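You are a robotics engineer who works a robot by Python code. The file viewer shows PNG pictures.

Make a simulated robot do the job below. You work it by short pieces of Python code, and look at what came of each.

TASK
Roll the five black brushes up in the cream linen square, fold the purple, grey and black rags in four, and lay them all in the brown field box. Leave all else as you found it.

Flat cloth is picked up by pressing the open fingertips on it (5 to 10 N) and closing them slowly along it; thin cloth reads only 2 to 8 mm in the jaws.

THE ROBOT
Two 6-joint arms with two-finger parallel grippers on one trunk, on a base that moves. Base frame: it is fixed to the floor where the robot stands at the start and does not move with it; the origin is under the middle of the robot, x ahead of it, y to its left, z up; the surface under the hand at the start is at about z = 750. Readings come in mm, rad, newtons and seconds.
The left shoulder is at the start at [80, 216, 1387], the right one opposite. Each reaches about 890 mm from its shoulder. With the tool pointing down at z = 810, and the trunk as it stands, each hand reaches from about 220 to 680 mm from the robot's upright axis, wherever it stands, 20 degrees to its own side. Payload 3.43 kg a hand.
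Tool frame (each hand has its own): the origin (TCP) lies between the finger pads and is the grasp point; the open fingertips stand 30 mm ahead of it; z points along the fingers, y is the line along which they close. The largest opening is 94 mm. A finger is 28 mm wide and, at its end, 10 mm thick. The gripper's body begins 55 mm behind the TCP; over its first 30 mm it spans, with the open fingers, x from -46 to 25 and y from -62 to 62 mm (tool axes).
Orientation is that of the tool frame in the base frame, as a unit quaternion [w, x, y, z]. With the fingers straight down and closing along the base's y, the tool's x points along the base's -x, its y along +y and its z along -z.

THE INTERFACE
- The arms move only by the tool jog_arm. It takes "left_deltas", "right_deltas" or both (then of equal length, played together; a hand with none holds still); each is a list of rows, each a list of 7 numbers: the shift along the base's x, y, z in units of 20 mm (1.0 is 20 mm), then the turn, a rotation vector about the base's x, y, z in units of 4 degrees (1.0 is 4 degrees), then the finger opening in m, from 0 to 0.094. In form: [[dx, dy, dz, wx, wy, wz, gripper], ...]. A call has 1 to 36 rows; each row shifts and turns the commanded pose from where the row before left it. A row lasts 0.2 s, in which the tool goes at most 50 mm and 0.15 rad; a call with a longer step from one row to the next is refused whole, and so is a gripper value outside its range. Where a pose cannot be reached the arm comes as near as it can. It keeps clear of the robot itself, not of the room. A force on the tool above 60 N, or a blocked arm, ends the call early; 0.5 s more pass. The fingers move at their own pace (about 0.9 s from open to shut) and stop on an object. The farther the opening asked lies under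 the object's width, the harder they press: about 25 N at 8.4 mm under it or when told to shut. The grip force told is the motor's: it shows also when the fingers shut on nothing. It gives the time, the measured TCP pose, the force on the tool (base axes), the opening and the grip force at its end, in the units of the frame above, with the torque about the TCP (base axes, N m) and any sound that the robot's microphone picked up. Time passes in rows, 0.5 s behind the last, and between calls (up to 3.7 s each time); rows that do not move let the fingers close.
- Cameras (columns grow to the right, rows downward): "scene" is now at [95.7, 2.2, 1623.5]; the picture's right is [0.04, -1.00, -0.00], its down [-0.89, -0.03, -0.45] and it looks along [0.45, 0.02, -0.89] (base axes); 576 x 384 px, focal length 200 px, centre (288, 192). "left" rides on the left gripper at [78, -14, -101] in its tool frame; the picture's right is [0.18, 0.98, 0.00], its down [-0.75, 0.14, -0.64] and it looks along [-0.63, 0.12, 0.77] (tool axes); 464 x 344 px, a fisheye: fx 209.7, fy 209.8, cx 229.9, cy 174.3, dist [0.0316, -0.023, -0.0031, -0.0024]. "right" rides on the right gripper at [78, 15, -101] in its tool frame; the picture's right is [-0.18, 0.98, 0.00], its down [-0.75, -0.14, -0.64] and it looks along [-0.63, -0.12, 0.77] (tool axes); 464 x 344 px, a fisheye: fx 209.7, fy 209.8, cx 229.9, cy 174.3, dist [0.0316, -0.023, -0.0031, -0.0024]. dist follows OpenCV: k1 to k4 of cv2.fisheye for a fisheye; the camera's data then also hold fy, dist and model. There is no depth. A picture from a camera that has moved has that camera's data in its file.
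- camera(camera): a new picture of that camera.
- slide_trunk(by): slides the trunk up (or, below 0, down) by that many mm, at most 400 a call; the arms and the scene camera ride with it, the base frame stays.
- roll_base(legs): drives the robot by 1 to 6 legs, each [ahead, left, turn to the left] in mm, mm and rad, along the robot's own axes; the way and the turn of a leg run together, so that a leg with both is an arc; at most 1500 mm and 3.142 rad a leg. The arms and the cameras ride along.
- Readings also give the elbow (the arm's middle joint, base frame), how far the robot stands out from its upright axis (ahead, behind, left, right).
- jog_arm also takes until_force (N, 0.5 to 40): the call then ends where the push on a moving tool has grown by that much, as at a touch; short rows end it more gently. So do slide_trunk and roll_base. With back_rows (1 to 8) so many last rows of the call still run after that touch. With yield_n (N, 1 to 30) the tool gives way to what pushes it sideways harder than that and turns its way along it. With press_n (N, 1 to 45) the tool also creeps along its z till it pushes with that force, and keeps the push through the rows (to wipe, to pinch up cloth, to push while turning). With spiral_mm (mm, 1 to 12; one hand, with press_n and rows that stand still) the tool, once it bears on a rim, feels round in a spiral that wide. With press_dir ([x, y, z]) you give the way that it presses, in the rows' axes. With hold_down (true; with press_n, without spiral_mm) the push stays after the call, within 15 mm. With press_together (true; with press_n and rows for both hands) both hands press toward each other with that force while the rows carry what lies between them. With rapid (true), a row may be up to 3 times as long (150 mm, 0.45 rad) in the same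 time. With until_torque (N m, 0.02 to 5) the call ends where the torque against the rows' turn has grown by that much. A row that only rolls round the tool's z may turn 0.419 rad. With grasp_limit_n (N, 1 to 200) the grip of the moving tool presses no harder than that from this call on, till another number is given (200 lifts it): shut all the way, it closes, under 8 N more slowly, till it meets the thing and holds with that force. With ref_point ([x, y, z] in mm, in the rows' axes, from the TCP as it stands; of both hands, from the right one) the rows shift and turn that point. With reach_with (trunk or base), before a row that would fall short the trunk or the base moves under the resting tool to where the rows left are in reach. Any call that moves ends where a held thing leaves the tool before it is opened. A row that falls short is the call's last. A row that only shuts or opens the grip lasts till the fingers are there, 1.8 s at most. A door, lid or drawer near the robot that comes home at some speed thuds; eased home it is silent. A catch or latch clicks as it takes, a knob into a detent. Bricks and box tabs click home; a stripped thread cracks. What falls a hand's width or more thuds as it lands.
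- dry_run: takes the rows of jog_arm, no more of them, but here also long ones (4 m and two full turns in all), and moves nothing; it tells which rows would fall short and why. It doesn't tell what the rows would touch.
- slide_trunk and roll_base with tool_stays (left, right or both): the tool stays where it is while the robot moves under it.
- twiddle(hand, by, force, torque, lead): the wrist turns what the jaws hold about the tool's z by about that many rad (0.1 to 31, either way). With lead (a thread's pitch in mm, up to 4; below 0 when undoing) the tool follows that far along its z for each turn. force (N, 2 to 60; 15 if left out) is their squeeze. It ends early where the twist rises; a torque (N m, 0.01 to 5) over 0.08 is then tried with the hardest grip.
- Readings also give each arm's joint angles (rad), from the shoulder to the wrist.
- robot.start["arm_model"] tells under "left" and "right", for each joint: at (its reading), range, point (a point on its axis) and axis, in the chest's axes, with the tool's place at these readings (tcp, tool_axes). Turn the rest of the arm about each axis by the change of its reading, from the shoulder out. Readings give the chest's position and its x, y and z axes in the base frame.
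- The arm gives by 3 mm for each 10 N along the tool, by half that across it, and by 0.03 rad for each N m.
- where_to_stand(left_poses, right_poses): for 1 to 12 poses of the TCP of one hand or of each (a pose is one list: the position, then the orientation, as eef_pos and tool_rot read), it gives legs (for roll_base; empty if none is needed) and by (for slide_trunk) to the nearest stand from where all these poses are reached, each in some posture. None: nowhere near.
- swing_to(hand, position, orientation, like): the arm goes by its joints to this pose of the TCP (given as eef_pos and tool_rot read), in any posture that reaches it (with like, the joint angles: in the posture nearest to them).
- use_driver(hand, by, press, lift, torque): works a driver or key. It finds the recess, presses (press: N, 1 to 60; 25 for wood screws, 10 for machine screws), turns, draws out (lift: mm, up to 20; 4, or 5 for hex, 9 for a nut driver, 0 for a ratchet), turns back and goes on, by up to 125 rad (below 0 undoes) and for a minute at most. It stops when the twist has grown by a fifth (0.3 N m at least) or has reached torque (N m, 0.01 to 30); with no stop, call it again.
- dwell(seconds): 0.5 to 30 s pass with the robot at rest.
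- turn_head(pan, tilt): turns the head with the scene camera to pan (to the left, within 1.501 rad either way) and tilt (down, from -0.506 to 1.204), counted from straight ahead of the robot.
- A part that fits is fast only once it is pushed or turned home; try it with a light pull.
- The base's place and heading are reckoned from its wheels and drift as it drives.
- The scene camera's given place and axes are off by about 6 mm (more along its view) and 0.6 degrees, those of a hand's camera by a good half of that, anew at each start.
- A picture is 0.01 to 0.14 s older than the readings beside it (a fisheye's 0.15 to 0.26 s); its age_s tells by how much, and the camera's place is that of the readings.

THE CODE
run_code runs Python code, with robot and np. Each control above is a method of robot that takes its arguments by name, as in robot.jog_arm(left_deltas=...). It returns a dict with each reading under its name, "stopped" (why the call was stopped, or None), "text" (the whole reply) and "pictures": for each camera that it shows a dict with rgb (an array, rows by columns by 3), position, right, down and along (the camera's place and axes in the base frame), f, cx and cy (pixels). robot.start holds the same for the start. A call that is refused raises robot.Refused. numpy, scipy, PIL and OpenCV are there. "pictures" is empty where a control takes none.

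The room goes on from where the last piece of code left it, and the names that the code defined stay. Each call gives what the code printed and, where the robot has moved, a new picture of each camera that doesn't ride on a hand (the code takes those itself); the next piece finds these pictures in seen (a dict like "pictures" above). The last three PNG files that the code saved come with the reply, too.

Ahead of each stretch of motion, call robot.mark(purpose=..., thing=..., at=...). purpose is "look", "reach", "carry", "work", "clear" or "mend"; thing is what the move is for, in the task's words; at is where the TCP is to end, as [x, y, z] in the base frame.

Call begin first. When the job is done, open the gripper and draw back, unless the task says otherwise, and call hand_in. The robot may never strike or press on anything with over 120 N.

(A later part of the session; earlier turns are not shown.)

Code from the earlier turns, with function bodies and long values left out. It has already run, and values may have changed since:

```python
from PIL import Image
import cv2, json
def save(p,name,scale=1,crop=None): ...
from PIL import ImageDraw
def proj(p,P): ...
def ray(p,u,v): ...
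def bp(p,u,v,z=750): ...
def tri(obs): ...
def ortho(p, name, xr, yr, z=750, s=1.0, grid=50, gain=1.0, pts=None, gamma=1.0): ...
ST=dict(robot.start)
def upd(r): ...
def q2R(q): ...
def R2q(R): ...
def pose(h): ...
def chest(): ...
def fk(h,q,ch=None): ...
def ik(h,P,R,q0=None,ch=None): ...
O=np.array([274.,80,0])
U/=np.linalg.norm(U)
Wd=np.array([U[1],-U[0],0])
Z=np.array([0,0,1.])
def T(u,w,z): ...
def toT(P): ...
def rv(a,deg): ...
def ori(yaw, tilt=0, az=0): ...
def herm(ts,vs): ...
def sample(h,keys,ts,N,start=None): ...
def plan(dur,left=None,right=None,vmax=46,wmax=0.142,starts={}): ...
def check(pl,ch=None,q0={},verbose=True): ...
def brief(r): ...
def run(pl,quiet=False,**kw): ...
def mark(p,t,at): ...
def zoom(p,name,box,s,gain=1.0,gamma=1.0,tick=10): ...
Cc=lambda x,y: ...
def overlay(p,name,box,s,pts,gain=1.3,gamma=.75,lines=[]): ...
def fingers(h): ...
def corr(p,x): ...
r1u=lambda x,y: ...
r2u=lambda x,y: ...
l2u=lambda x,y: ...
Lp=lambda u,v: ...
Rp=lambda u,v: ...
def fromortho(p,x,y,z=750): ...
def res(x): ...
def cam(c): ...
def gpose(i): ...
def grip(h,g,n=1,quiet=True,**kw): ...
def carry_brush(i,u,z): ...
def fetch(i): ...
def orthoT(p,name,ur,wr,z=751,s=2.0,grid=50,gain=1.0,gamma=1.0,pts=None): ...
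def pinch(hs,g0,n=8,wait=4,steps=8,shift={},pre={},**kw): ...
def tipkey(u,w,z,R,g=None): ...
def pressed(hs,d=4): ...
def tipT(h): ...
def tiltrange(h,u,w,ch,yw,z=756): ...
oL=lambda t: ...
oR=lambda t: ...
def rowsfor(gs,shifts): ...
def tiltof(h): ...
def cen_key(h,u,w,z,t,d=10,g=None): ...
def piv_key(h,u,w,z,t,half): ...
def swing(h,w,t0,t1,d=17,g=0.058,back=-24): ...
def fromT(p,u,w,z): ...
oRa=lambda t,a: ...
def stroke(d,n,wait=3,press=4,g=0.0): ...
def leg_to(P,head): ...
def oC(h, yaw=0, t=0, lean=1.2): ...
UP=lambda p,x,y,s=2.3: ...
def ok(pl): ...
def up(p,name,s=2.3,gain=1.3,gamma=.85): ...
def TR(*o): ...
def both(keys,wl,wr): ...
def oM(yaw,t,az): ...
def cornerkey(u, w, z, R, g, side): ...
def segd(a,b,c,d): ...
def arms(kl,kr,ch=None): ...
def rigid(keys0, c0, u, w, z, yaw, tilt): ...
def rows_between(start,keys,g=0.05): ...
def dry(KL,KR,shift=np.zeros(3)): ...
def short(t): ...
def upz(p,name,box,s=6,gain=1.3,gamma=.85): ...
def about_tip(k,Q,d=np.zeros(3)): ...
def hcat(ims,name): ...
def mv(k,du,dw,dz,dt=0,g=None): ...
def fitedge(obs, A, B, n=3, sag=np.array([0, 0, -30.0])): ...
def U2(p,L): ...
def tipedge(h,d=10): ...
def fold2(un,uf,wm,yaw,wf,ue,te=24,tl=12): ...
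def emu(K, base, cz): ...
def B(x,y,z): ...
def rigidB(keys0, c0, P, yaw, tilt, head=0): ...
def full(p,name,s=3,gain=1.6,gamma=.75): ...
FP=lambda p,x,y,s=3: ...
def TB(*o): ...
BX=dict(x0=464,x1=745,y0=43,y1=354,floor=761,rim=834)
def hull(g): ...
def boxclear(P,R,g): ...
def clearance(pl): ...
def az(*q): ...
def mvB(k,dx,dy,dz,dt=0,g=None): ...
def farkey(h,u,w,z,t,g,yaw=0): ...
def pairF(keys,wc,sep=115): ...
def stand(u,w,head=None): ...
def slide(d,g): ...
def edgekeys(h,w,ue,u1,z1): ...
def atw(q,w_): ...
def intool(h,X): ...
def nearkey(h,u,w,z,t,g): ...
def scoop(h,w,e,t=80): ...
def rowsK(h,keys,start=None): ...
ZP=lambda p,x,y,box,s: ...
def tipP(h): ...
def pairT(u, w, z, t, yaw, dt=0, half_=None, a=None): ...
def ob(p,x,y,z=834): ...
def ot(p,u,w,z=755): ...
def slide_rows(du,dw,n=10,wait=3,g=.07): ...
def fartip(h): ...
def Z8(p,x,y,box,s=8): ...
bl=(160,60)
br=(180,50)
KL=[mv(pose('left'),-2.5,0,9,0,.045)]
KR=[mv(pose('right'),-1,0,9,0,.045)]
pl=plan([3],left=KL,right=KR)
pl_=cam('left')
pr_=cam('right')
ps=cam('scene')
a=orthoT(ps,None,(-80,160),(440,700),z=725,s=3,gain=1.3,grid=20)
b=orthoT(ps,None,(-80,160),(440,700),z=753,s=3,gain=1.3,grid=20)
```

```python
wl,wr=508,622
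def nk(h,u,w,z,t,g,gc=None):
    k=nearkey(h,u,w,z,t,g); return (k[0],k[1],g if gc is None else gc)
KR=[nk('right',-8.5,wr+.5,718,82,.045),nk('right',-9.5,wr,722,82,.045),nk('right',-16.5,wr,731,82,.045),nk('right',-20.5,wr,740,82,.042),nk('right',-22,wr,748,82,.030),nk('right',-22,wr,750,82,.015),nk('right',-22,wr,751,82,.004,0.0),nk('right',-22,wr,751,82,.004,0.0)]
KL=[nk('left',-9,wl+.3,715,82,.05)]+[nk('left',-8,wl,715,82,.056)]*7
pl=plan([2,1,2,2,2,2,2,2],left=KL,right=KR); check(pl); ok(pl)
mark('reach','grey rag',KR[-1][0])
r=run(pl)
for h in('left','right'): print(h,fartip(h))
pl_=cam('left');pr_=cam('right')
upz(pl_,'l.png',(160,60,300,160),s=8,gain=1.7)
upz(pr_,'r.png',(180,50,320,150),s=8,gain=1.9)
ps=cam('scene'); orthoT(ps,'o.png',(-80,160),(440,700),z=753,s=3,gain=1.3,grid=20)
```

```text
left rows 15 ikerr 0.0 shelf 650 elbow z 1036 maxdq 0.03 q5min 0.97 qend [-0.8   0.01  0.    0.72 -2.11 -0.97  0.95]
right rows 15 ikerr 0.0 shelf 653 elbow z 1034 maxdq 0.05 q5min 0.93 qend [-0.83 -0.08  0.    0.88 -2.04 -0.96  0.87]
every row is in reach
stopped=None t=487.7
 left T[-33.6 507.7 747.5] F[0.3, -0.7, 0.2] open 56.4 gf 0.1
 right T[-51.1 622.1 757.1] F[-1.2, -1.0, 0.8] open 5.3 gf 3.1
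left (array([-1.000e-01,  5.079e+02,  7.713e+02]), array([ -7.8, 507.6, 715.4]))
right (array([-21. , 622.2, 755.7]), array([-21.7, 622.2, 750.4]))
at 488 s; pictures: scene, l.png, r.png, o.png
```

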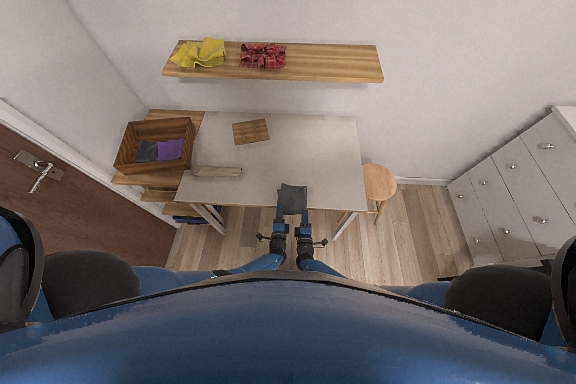

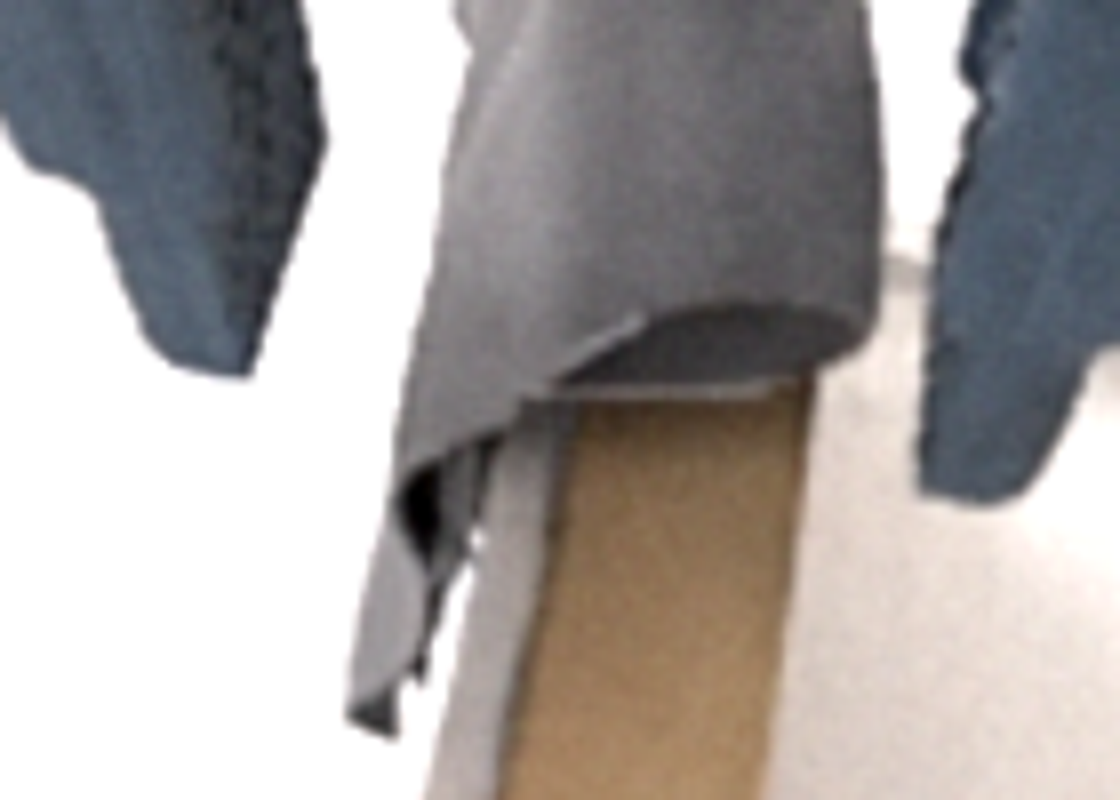

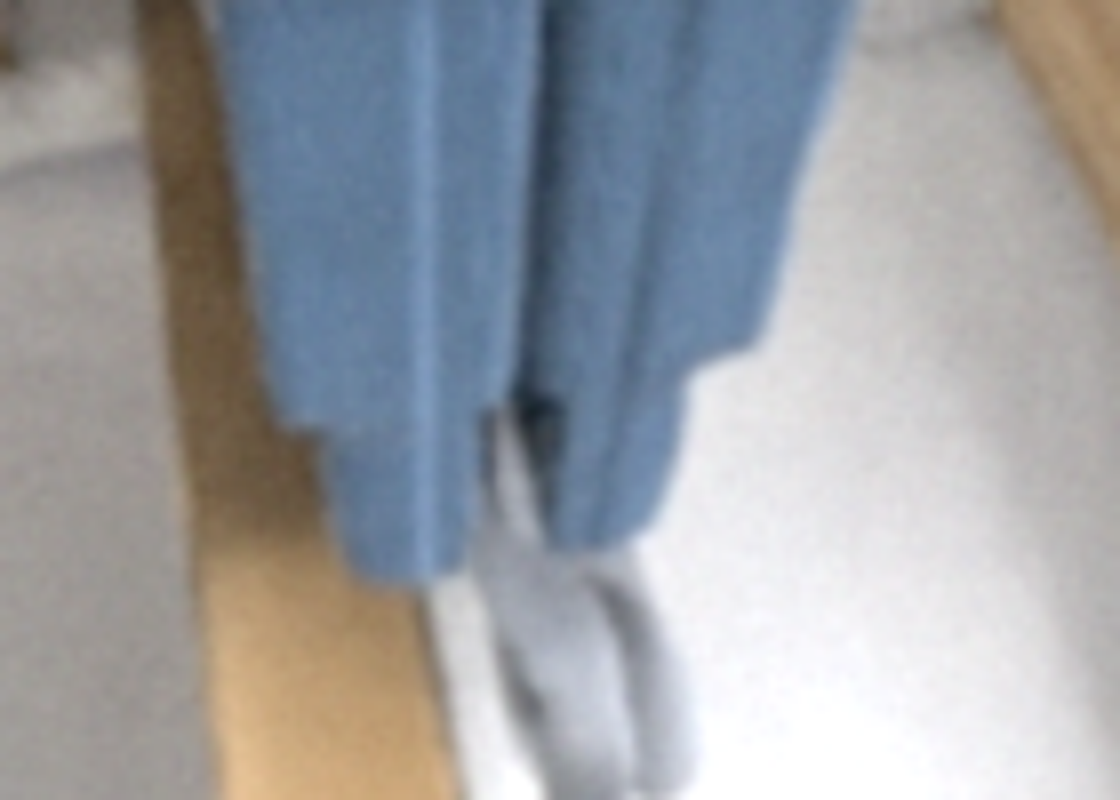

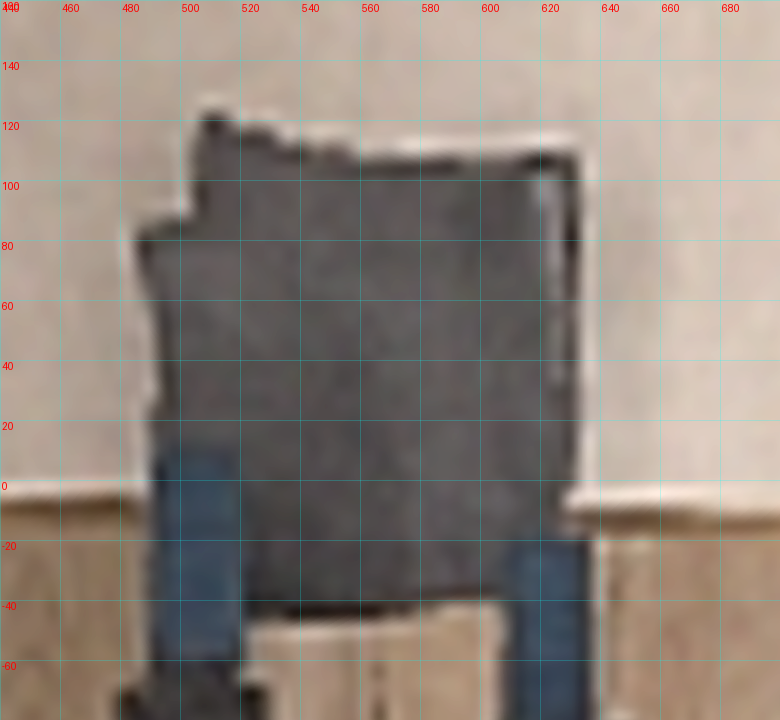

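```python
for w_ in (488,491,494):
  for nm,(x,y) in dict(apex=(875,330),looptop=(750,302),loopbot=(760,392),neck=(550,385)).items(): print(w_,nm,toT(atw(Z8(pl_,x,y,bl),w_)).round(1))
up(pl_,'l.png',gain=1.5);up(pr_,'r.png',gain=1.7)
```

```text
488 apex [-43.4 488.  727.8]
488 looptop [-43.5 488.  736.3]
488 loopbot [-32.1 488.  733. ]
488 neck [-26.2 488.  747.5]
491 apex [-38.6 491.  726.7]
491 looptop [-38.7 491.  735.6]
491 loopbot [-26.6 491.  732.1]
491 neck [-20.5 491.  747.4]
494 apex [-33.8 494.  725.5]
494 looptop [-33.9 494.  734.9]
494 loopbot [-21.2 494.  731.3]
494 neck [-14.8 494.  747.2]
at 488 s; pictures: l.png, r.png
```

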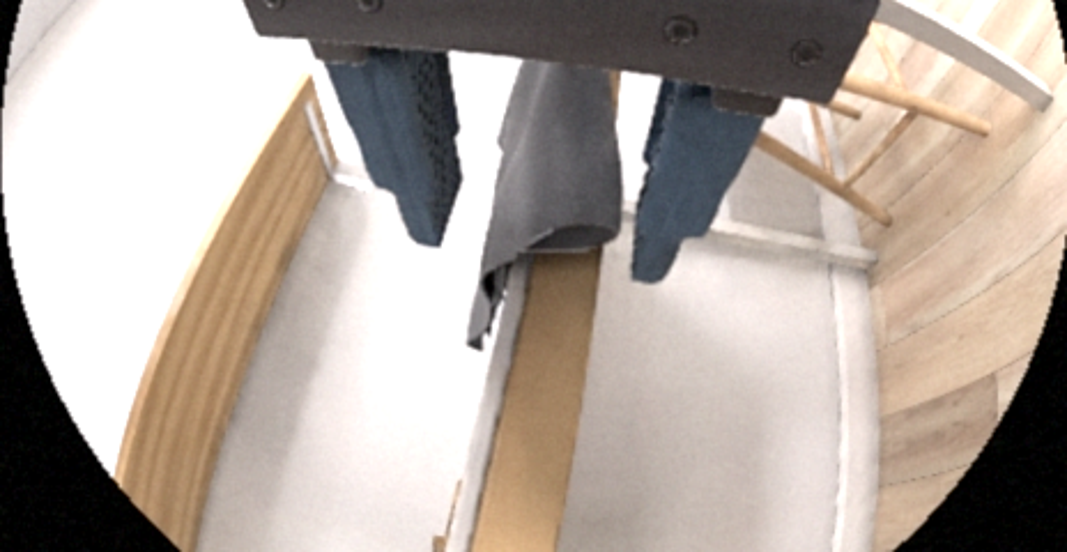

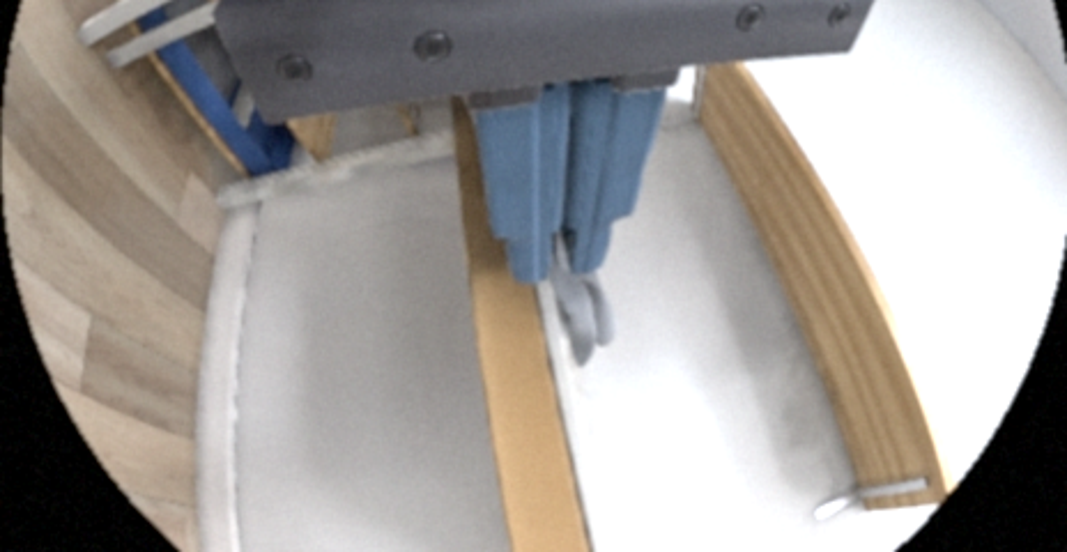

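```python
KL=[nk('left',-4.8,wl,718,82,.056),nk('left',-5.2,wl,722,82,.056),nk('left',-9,wl,733,82,.054),nk('left',-11.5,wl,743,82,.045),nk('left',-12.5,wl,749,82,.030),nk('left',-12.5,wl,750.5,82,.015),nk('left',-12.5,wl,751,82,.005,0.0),nk('left',-12.5,wl,751,82,.005,0.0)]
pl=plan([1.5,1,2,2,2,2,2,2.5],left=KL); check(pl); ok(pl)
mark('reach','grey rag',KL[-1][0])
r=run(pl)
for h in('left','right'): print(h,fartip(h))
pl_=cam('left');pr_=cam('right')
upz(pl_,'l.png',(160,60,300,160),s=8,gain=1.7)
upz(pr_,'r.png',(180,50,320,150),s=8,gain=1.9)
ps=cam('scene'); orthoT(ps,'o.png',(-80,160),(440,700),z=753,s=3,gain=1.3,grid=20)
```

```text
left rows 15 ikerr 0.0 shelf 644 elbow z 1034 maxdq 0.05 q5min 0.92 qend [-0.82 -0.05  0.    0.85 -2.04 -0.95  0.87]
every row is in reach
stopped=None t=490.8
 left T[-42.3 508.4 757.6] F[-0.3, 0.9, 5.6] open 6.7 gf 4.8
 right T[-51.2 622.2 757. ] F[-1.4, -0.9, 0.8] open 5.3 gf 2.9
left (array([-12.2, 508.4, 756.7]), array([-13.1, 508.4, 750.1]))
right (array([-21.1, 622.3, 755.6]), array([-21.8, 622.4, 750.3]))
at 491 s; pictures: scene, l.png, r.png, o.png
```

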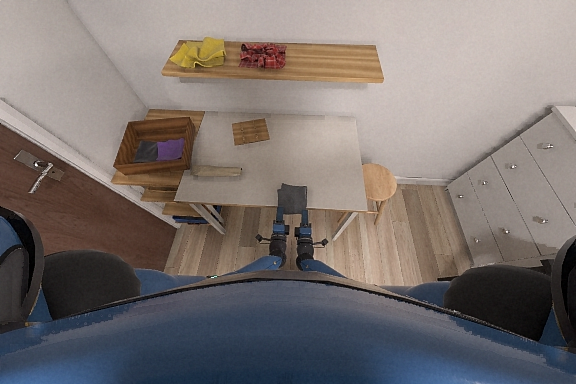

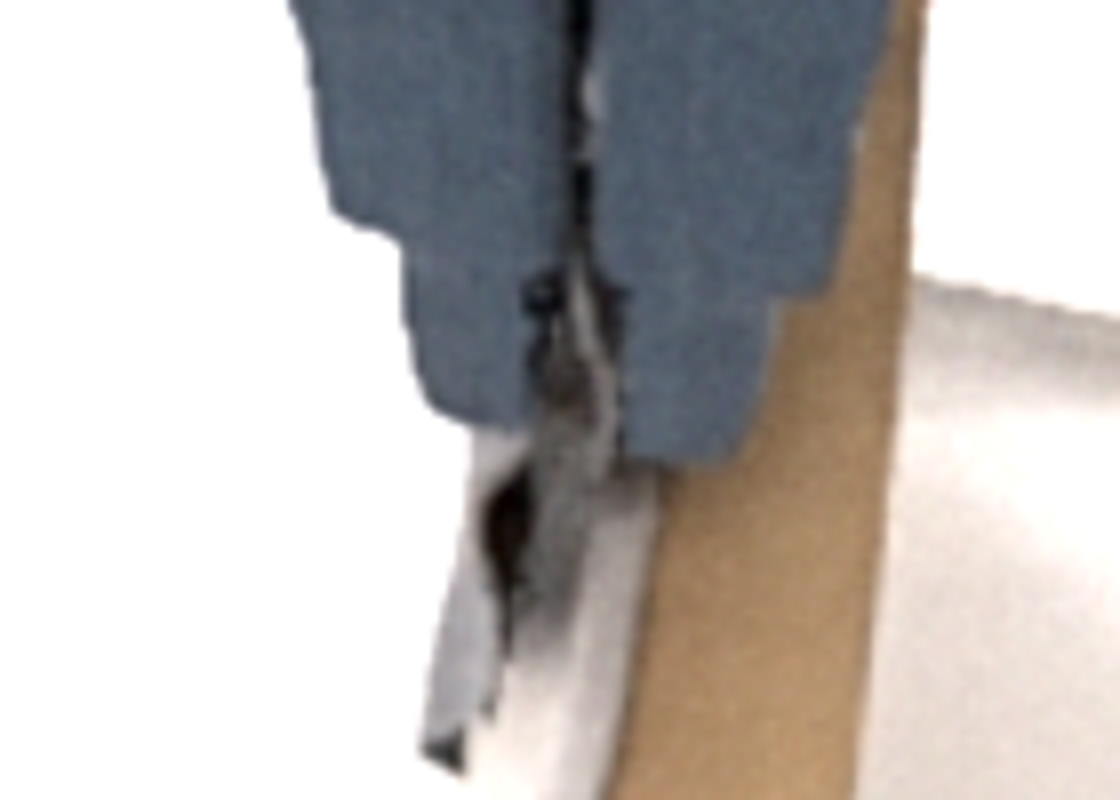

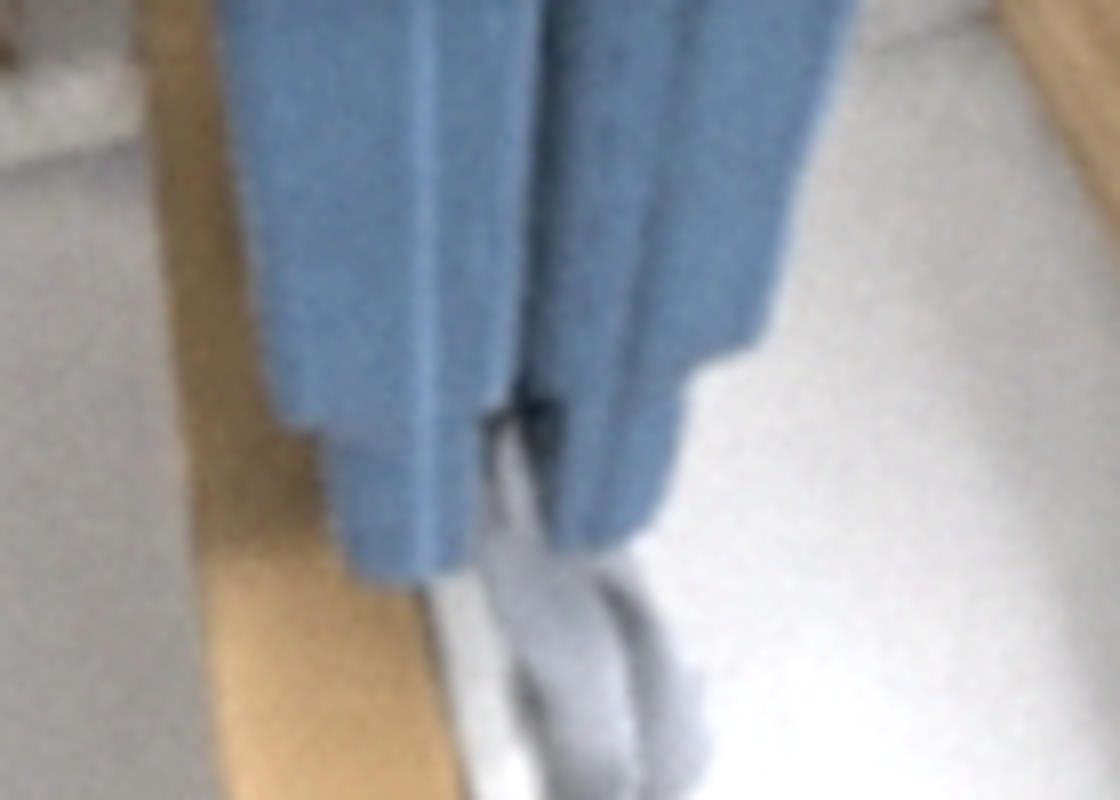

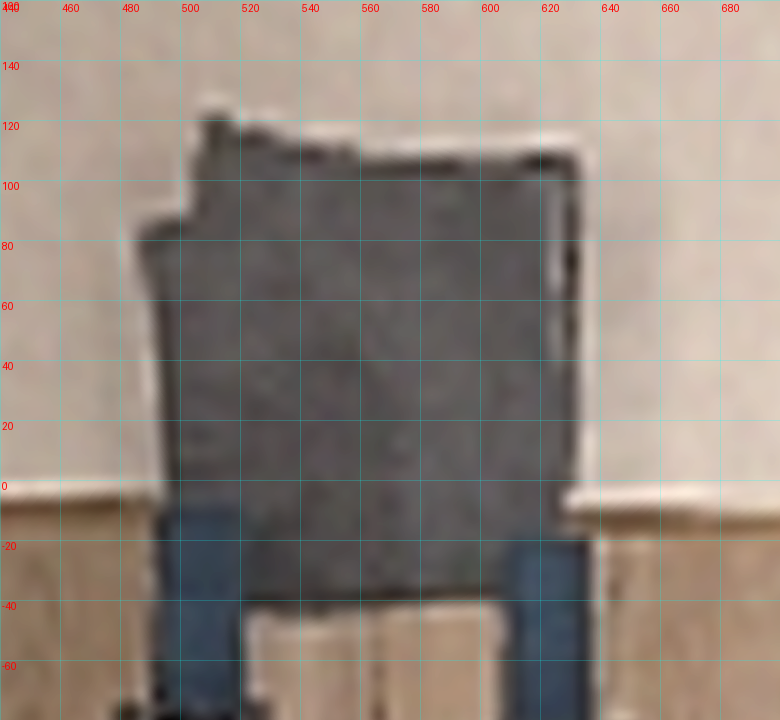

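```python
r=grip(['left','right'],0.0,n=1,quiet=False,grasp_limit_n=200)
```

```text
stopped=None t=491.1
 left T[-42.3 508.5 757.6] F[-0.3, 0.9, 5.7] open 6.7 gf 4.7
 right T[-51.2 622.2 757. ] F[-1.1, -0.9, 0.8] open 5.3 gf 3.0
at 491 s; pictures: scene
```

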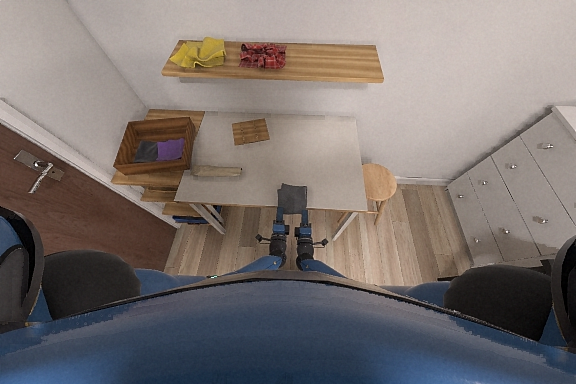

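```python
tl,tr=tipT('left'),tipT('right'); half=np.hypot(*(tl-tr)[:2])/2; a0=np.degrees(np.arctan2(tl[0]-tr[0],tr[1]-tl[1])); m=(tl+tr)/2; print(half,a0,m)
ks=[(m[0]+5,m[1],772,72),(8,m[1],815,54),(45,m[1]-1,870,36),(75,m[1]-8,925,25),(85,m[1]-25,985,21)]
KK=[pairT(u,w,z,t,0) for u,w,z,t in ks]; KL=[k[0] for k in KK]; KR=[k[1] for k in KK]
pl=plan([3,3.5,3.5,3.5,4],left=KL,right=KR); check(pl); ok(pl)
mark('carry','grey rag',KR[-1][0])
r=run(pl)
pl_=cam('left');pr_=cam('right');ps=cam('scene')
up(pl_,'l.png',gain=1.3);up(pr_,'r.png',gain=1.6)
zoom(ps,'z.png',(240,130,350,230),8,gain=1.6,gamma=.85)
```

```text
57.087933000829786 4.439432305074029 [-17.03136436 565.43404194 753.17573638]
left rows 18 ikerr 0.0 shelf 318 elbow z 1034 maxdq 0.29 q5min 0.67 qend [-0.33  0.29  0.    1.87 -0.12 -1.8  -1.29]
right rows 18 ikerr 0.0 shelf 327 elbow z 1034 maxdq 0.3 q5min 0.67 qend [-0.43  0.31  0.    1.84 -0.15 -1.8  -1.2 ]
every row is in reach
stopped=None t=495.1
 left T[  79.2  483.3 1012.8] F[-0.2, -1.2, -4.5] open 6.7 gf 5.2
 right T[  69.7  597.1 1013.3] F[0.8, -1.9, 0.1] open 3.7 gf 24.8
at 496 s; pictures: scene, l.png, r.png, z.png
```

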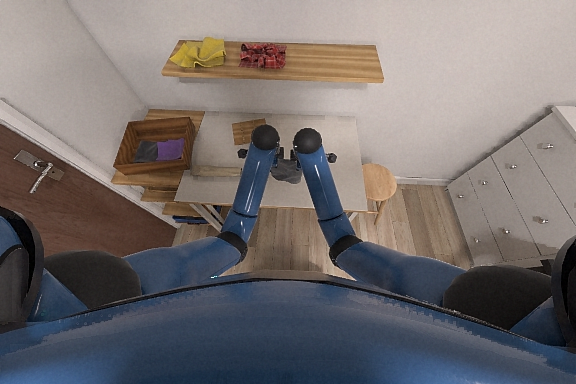

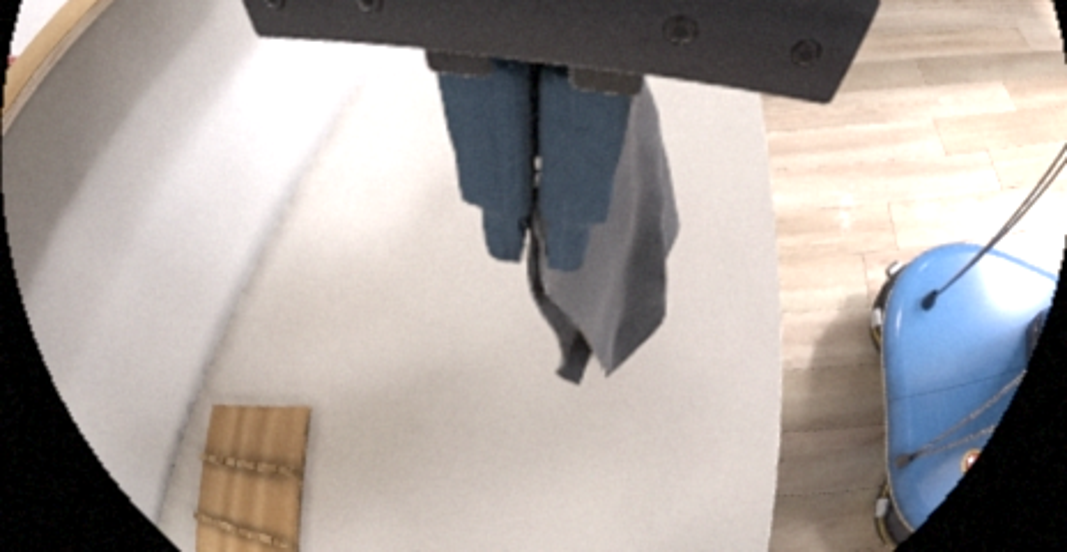

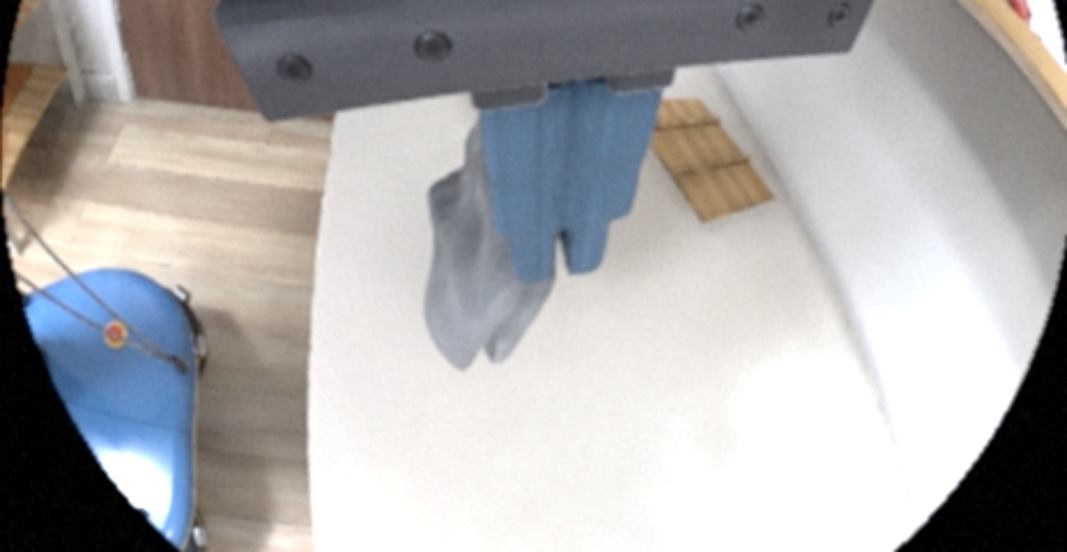

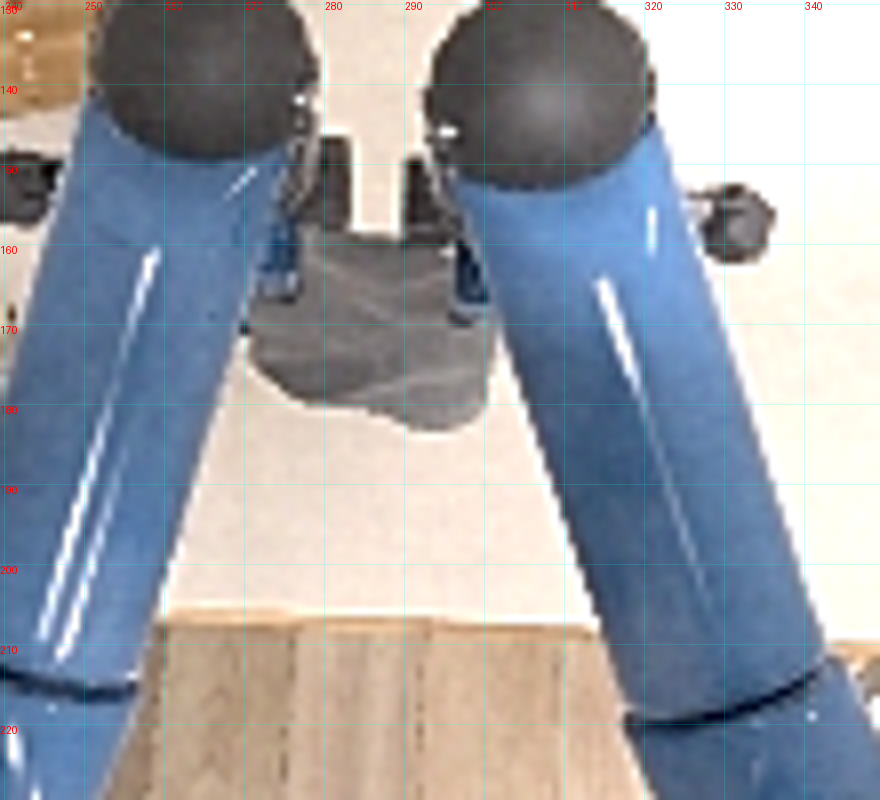

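```python
upz(pl_,'l.png',(190,60,320,180),s=7,gain=1.6)
upz(pr_,'r.png',(170,50,300,170),s=7,gain=1.6)
def vert(p,name,u,wr,zr,s=3,gain=1.4,grid=20):
    H=int((zr[1]-zr[0])*s); W=int((wr[1]-wr[0])*s)
    zz=zr[1]-(np.arange(H)+.5)/s; ww=wr[0]+(np.arange(W)+.5)/s
    P=O[None,None]+u*U+ww[None,:,None]*Wd+zz[:,None,None]*Z
    uv=proj(p,P).astype(np.float32)
    if p.get('model')!='fisheye': uv-=.5
    o=cv2.remap(p['rgb'],uv[...,0],uv[...,1],cv2.INTER_CUBIC); im=Image.fromarray(np.clip(o*gain,0,255).astype(np.uint8)); d=ImageDraw.Draw(im,'RGBA')
    for z in range(int(np.ceil(zr[0]/grid))*grid,int(zr[1]),grid): d.line([(0,(zr[1]-z)*s),(W,(zr[1]-z)*s)],fill=(0,255,255,60)); d.text((2,(zr[1]-z)*s),str(z),fill=(255,0,0,255))
    for w in range(int(np.ceil(wr[0]/grid))*grid,int(wr[1]),grid): d.line([((w-wr[0])*s,0),((w-wr[0])*s,H)],fill=(0,255,255,60)); d.text(((w-wr[0])*s+2,2),str(w),fill=(255,0,0,255))
    if name: im.save(name)
    return im
hcat([vert(p,None,85,(430,650),(780,1060),gain=g) for p,g in((pl_,1.3),(ps,1.5),(pr_,1.5))],'o.png')
print(tipT('left'),tipT('right'))
```

```text
[ 89.97147112 483.11288318 984.78876492] [ 80.3909814  597.03189948 985.27222955]
at 496 s; pictures: l.png, r.png, o.png
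```

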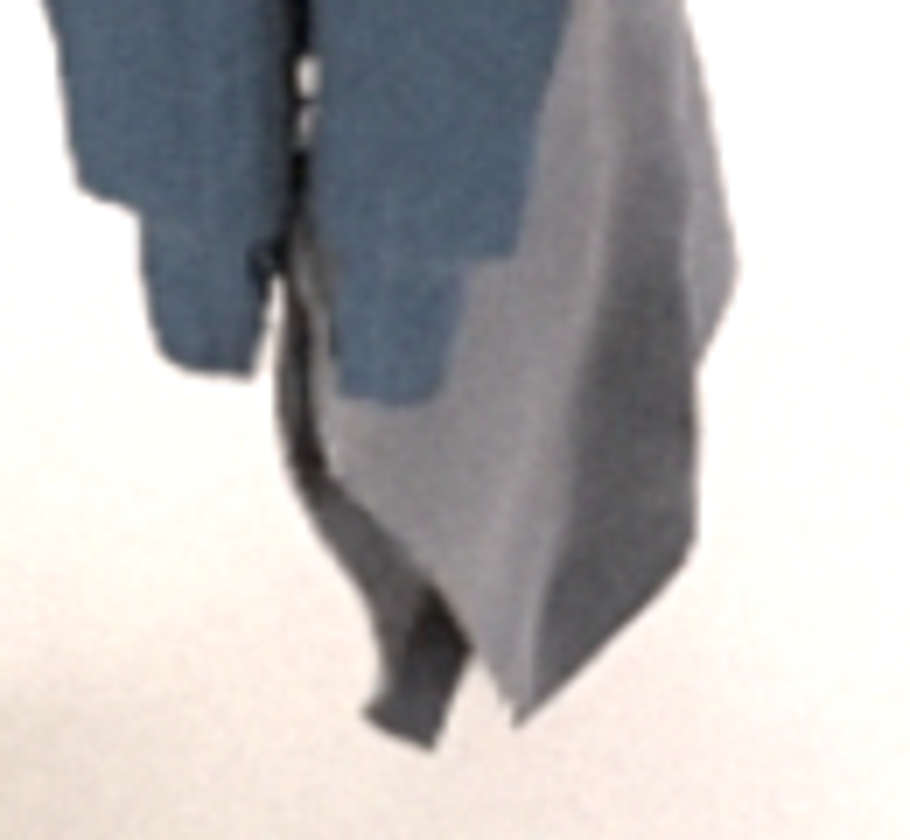

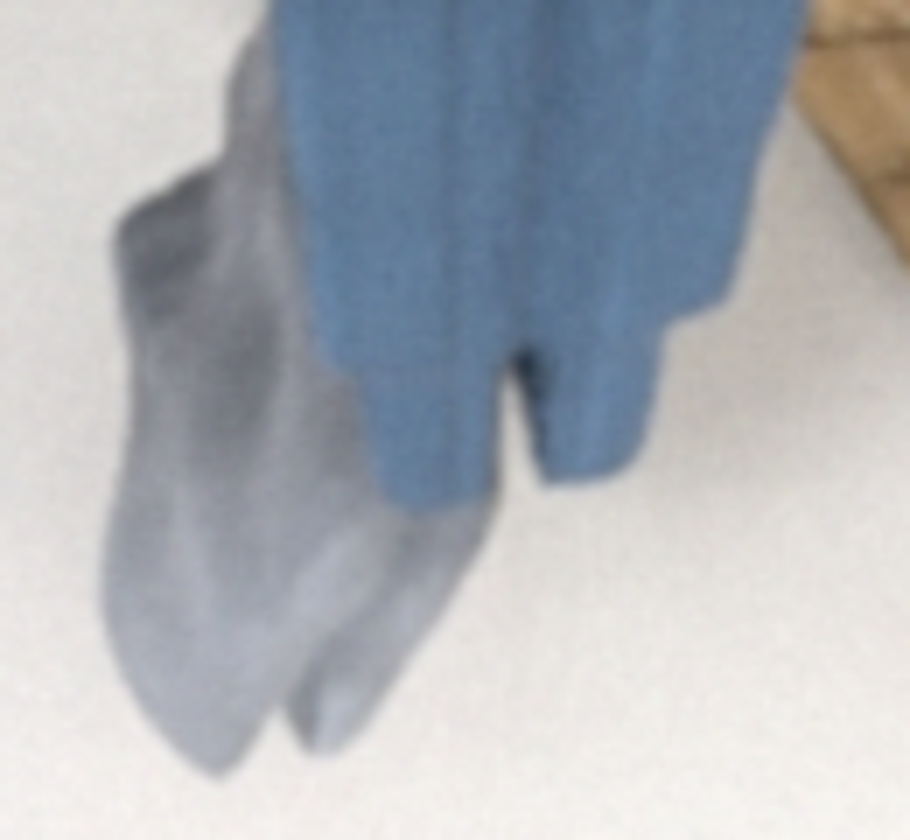

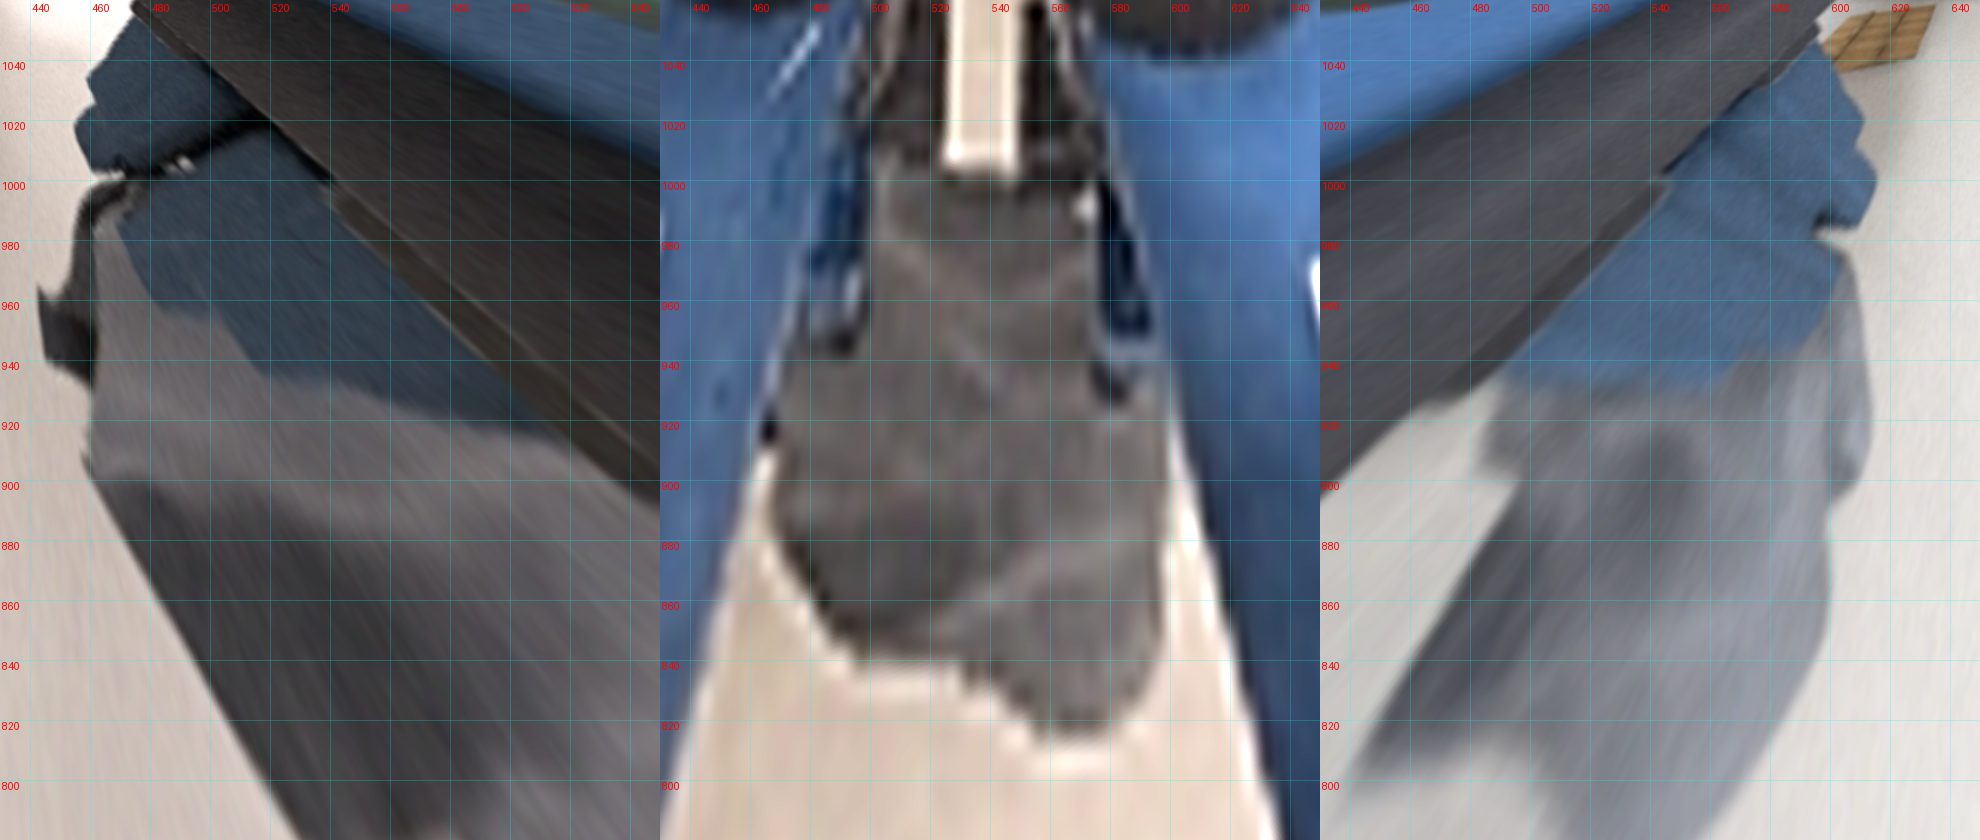

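```python
mark('carry','grey rag',[555,195,795])
leg=leg_to((0,66),0.8); print(leg)
r=upd(robot.roll_base(legs=[leg])); brief(r)
print(ST['robot x, y, heading'],chest()[0],tipP('left'),tipP('right'))
pl_=cam('left');pr_=cam('right');ps=cam('scene')
up(pl_,'l.png');up(pr_,'r.png',gain=1.6)
a=ortho(ps,None,(400,800),(-20,420),z=834,s=1.5,gain=1.3); b=ortho(pl_,None,(400,800),(-20,420),z=834,s=1.5,gain=1.2); c=ortho(pr_,None,(400,800),(-20,420),z=834,s=1.5,gain=1.5)
hcat([a,b,c],'o.png')
```

```text
[243.86047691387827, 490.04121229755845, 0.15496263401595461]
stopped=None t=499.3
 left T[ 268.7 -107.2 1012.2] F[-0.6, 0.0, -2.0] open 6.7 gf 4.8
 right T[ 277.1    6.7 1012.5] F[1.0, -0.5, 0.2] open 3.7 gf 25.1
[-0.2, 58.7, 0.012] [   2.3   63.5 1397.7] [565.85765857 148.30053887 984.19530979] [558.11793949  34.50988876 984.48069023]
at 500 s; pictures: scene, l.png, r.png, o.png
```

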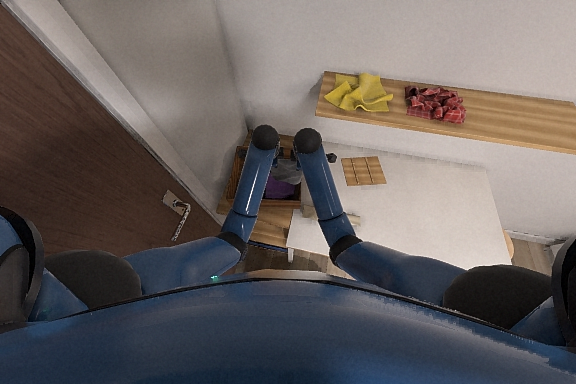

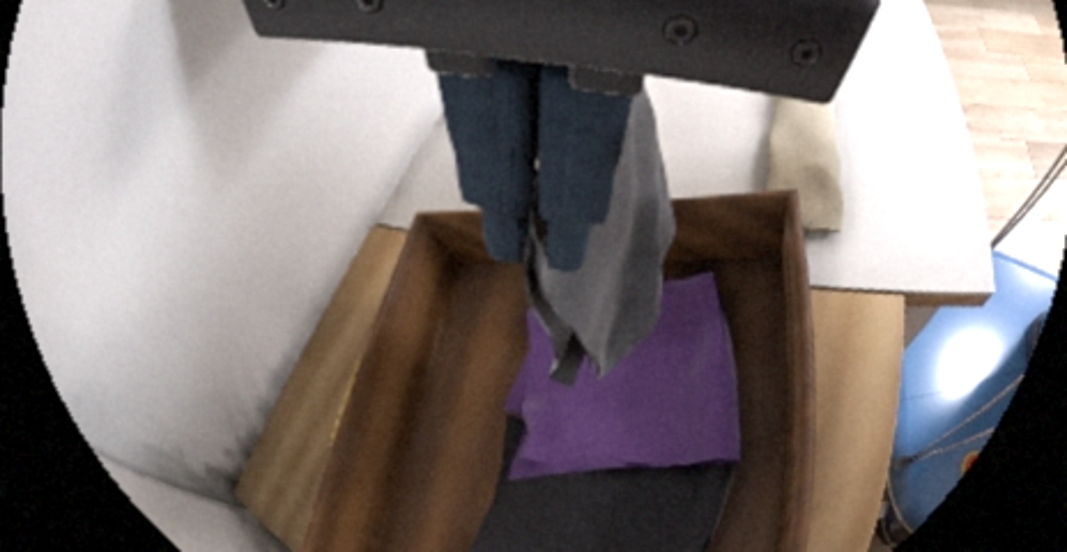

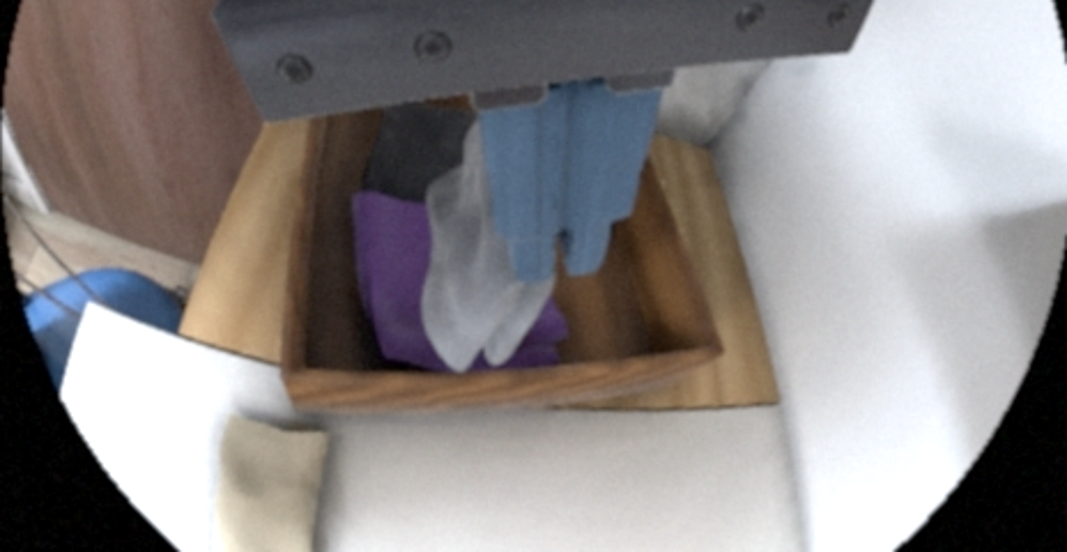

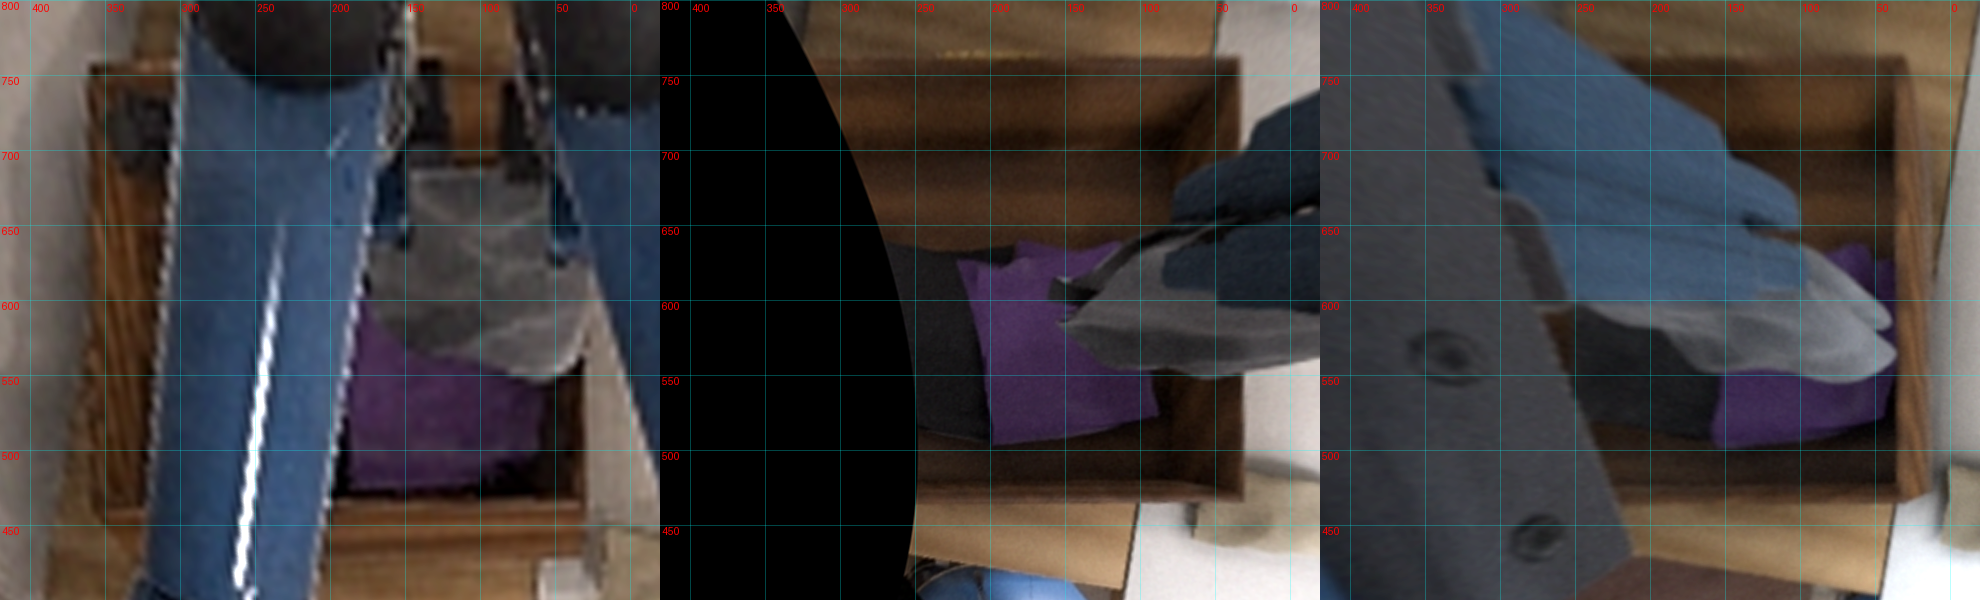

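```python
BX.update(x0=473,x1=753,y0=39,y1=351)
keys0={h:pose(h) for h in('left','right')}; c0=(tipP('left')+tipP('right'))/2; print(c0)
path=[(625,148,976,24),(684,190,936,26),(692,194,898,26),(668,194,884,24),(636,194,860,20),(602,194,828,16),(574,194,803,13),(554,194,792,12)]
KL=[];KR=[]
for x,y,z,t in path:
    k=rigidB(keys0,c0,B(x,y,z),0,t-21)
    KL.append((*k['left'],0.0)); KR.append((*k['right'],0.0))
pl=plan([5,5,4,3.5,4,4,3.5,3.5],left=KL,right=KR)
check(pl); clearance(pl); ok(pl)
mark('carry','grey rag',KR[-1][0])
r=run(pl)
print(tipP('left').round(1),tipP('right').round(1))
pl_=cam('left');pr_=cam('right');ps=cam('scene')
up(pl_,'l.png',gain=1.6);up(pr_,'r.png',gain=2.0)
a=ortho(ps,None,(450,780),(20,380),z=776,s=1.7,gain=1.6); b=ortho(pl_,None,(450,780),(20,380),z=776,s=1.7,gain=1.6); c=ortho(pr_,None,(450,780),(20,380),z=776,s=1.7,gain=2)
hcat([a,b,c],'o.png')
```

```text
[561.98779903  91.40521381 984.33800001]
left rows 32 ikerr 0.0 shelf 1000000000 elbow z 1051 maxdq 0.07 q5min 1.29 qend [-0.08  0.21  0.    1.38 -0.02 -1.38 -1.48]
right rows 32 ikerr 0.0 shelf 96 elbow z 1063 maxdq 0.1 q5min 1.19 qend [-0.59  0.46  0.    1.02 -0.12 -1.3  -0.96]
left box 27 (row 31) floor 28 wall 36
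right box 29 (row 31) floor 30 wall 348
every row is in reach
stopped=None t=507.1
 left T[ 250.2 -208.2  821.4] F[0.6, 0.8, -2.6] open 6.7 gf 4.9
 right T[259.7 -94.  822.3] F[1.2, -1.0, 1.0] open 3.5 gf 25.0
[557.5 250.9 792.1] [550.6 136.6 792.9]
at 507 s; pictures: scene, l.png, r.png, o.png
```

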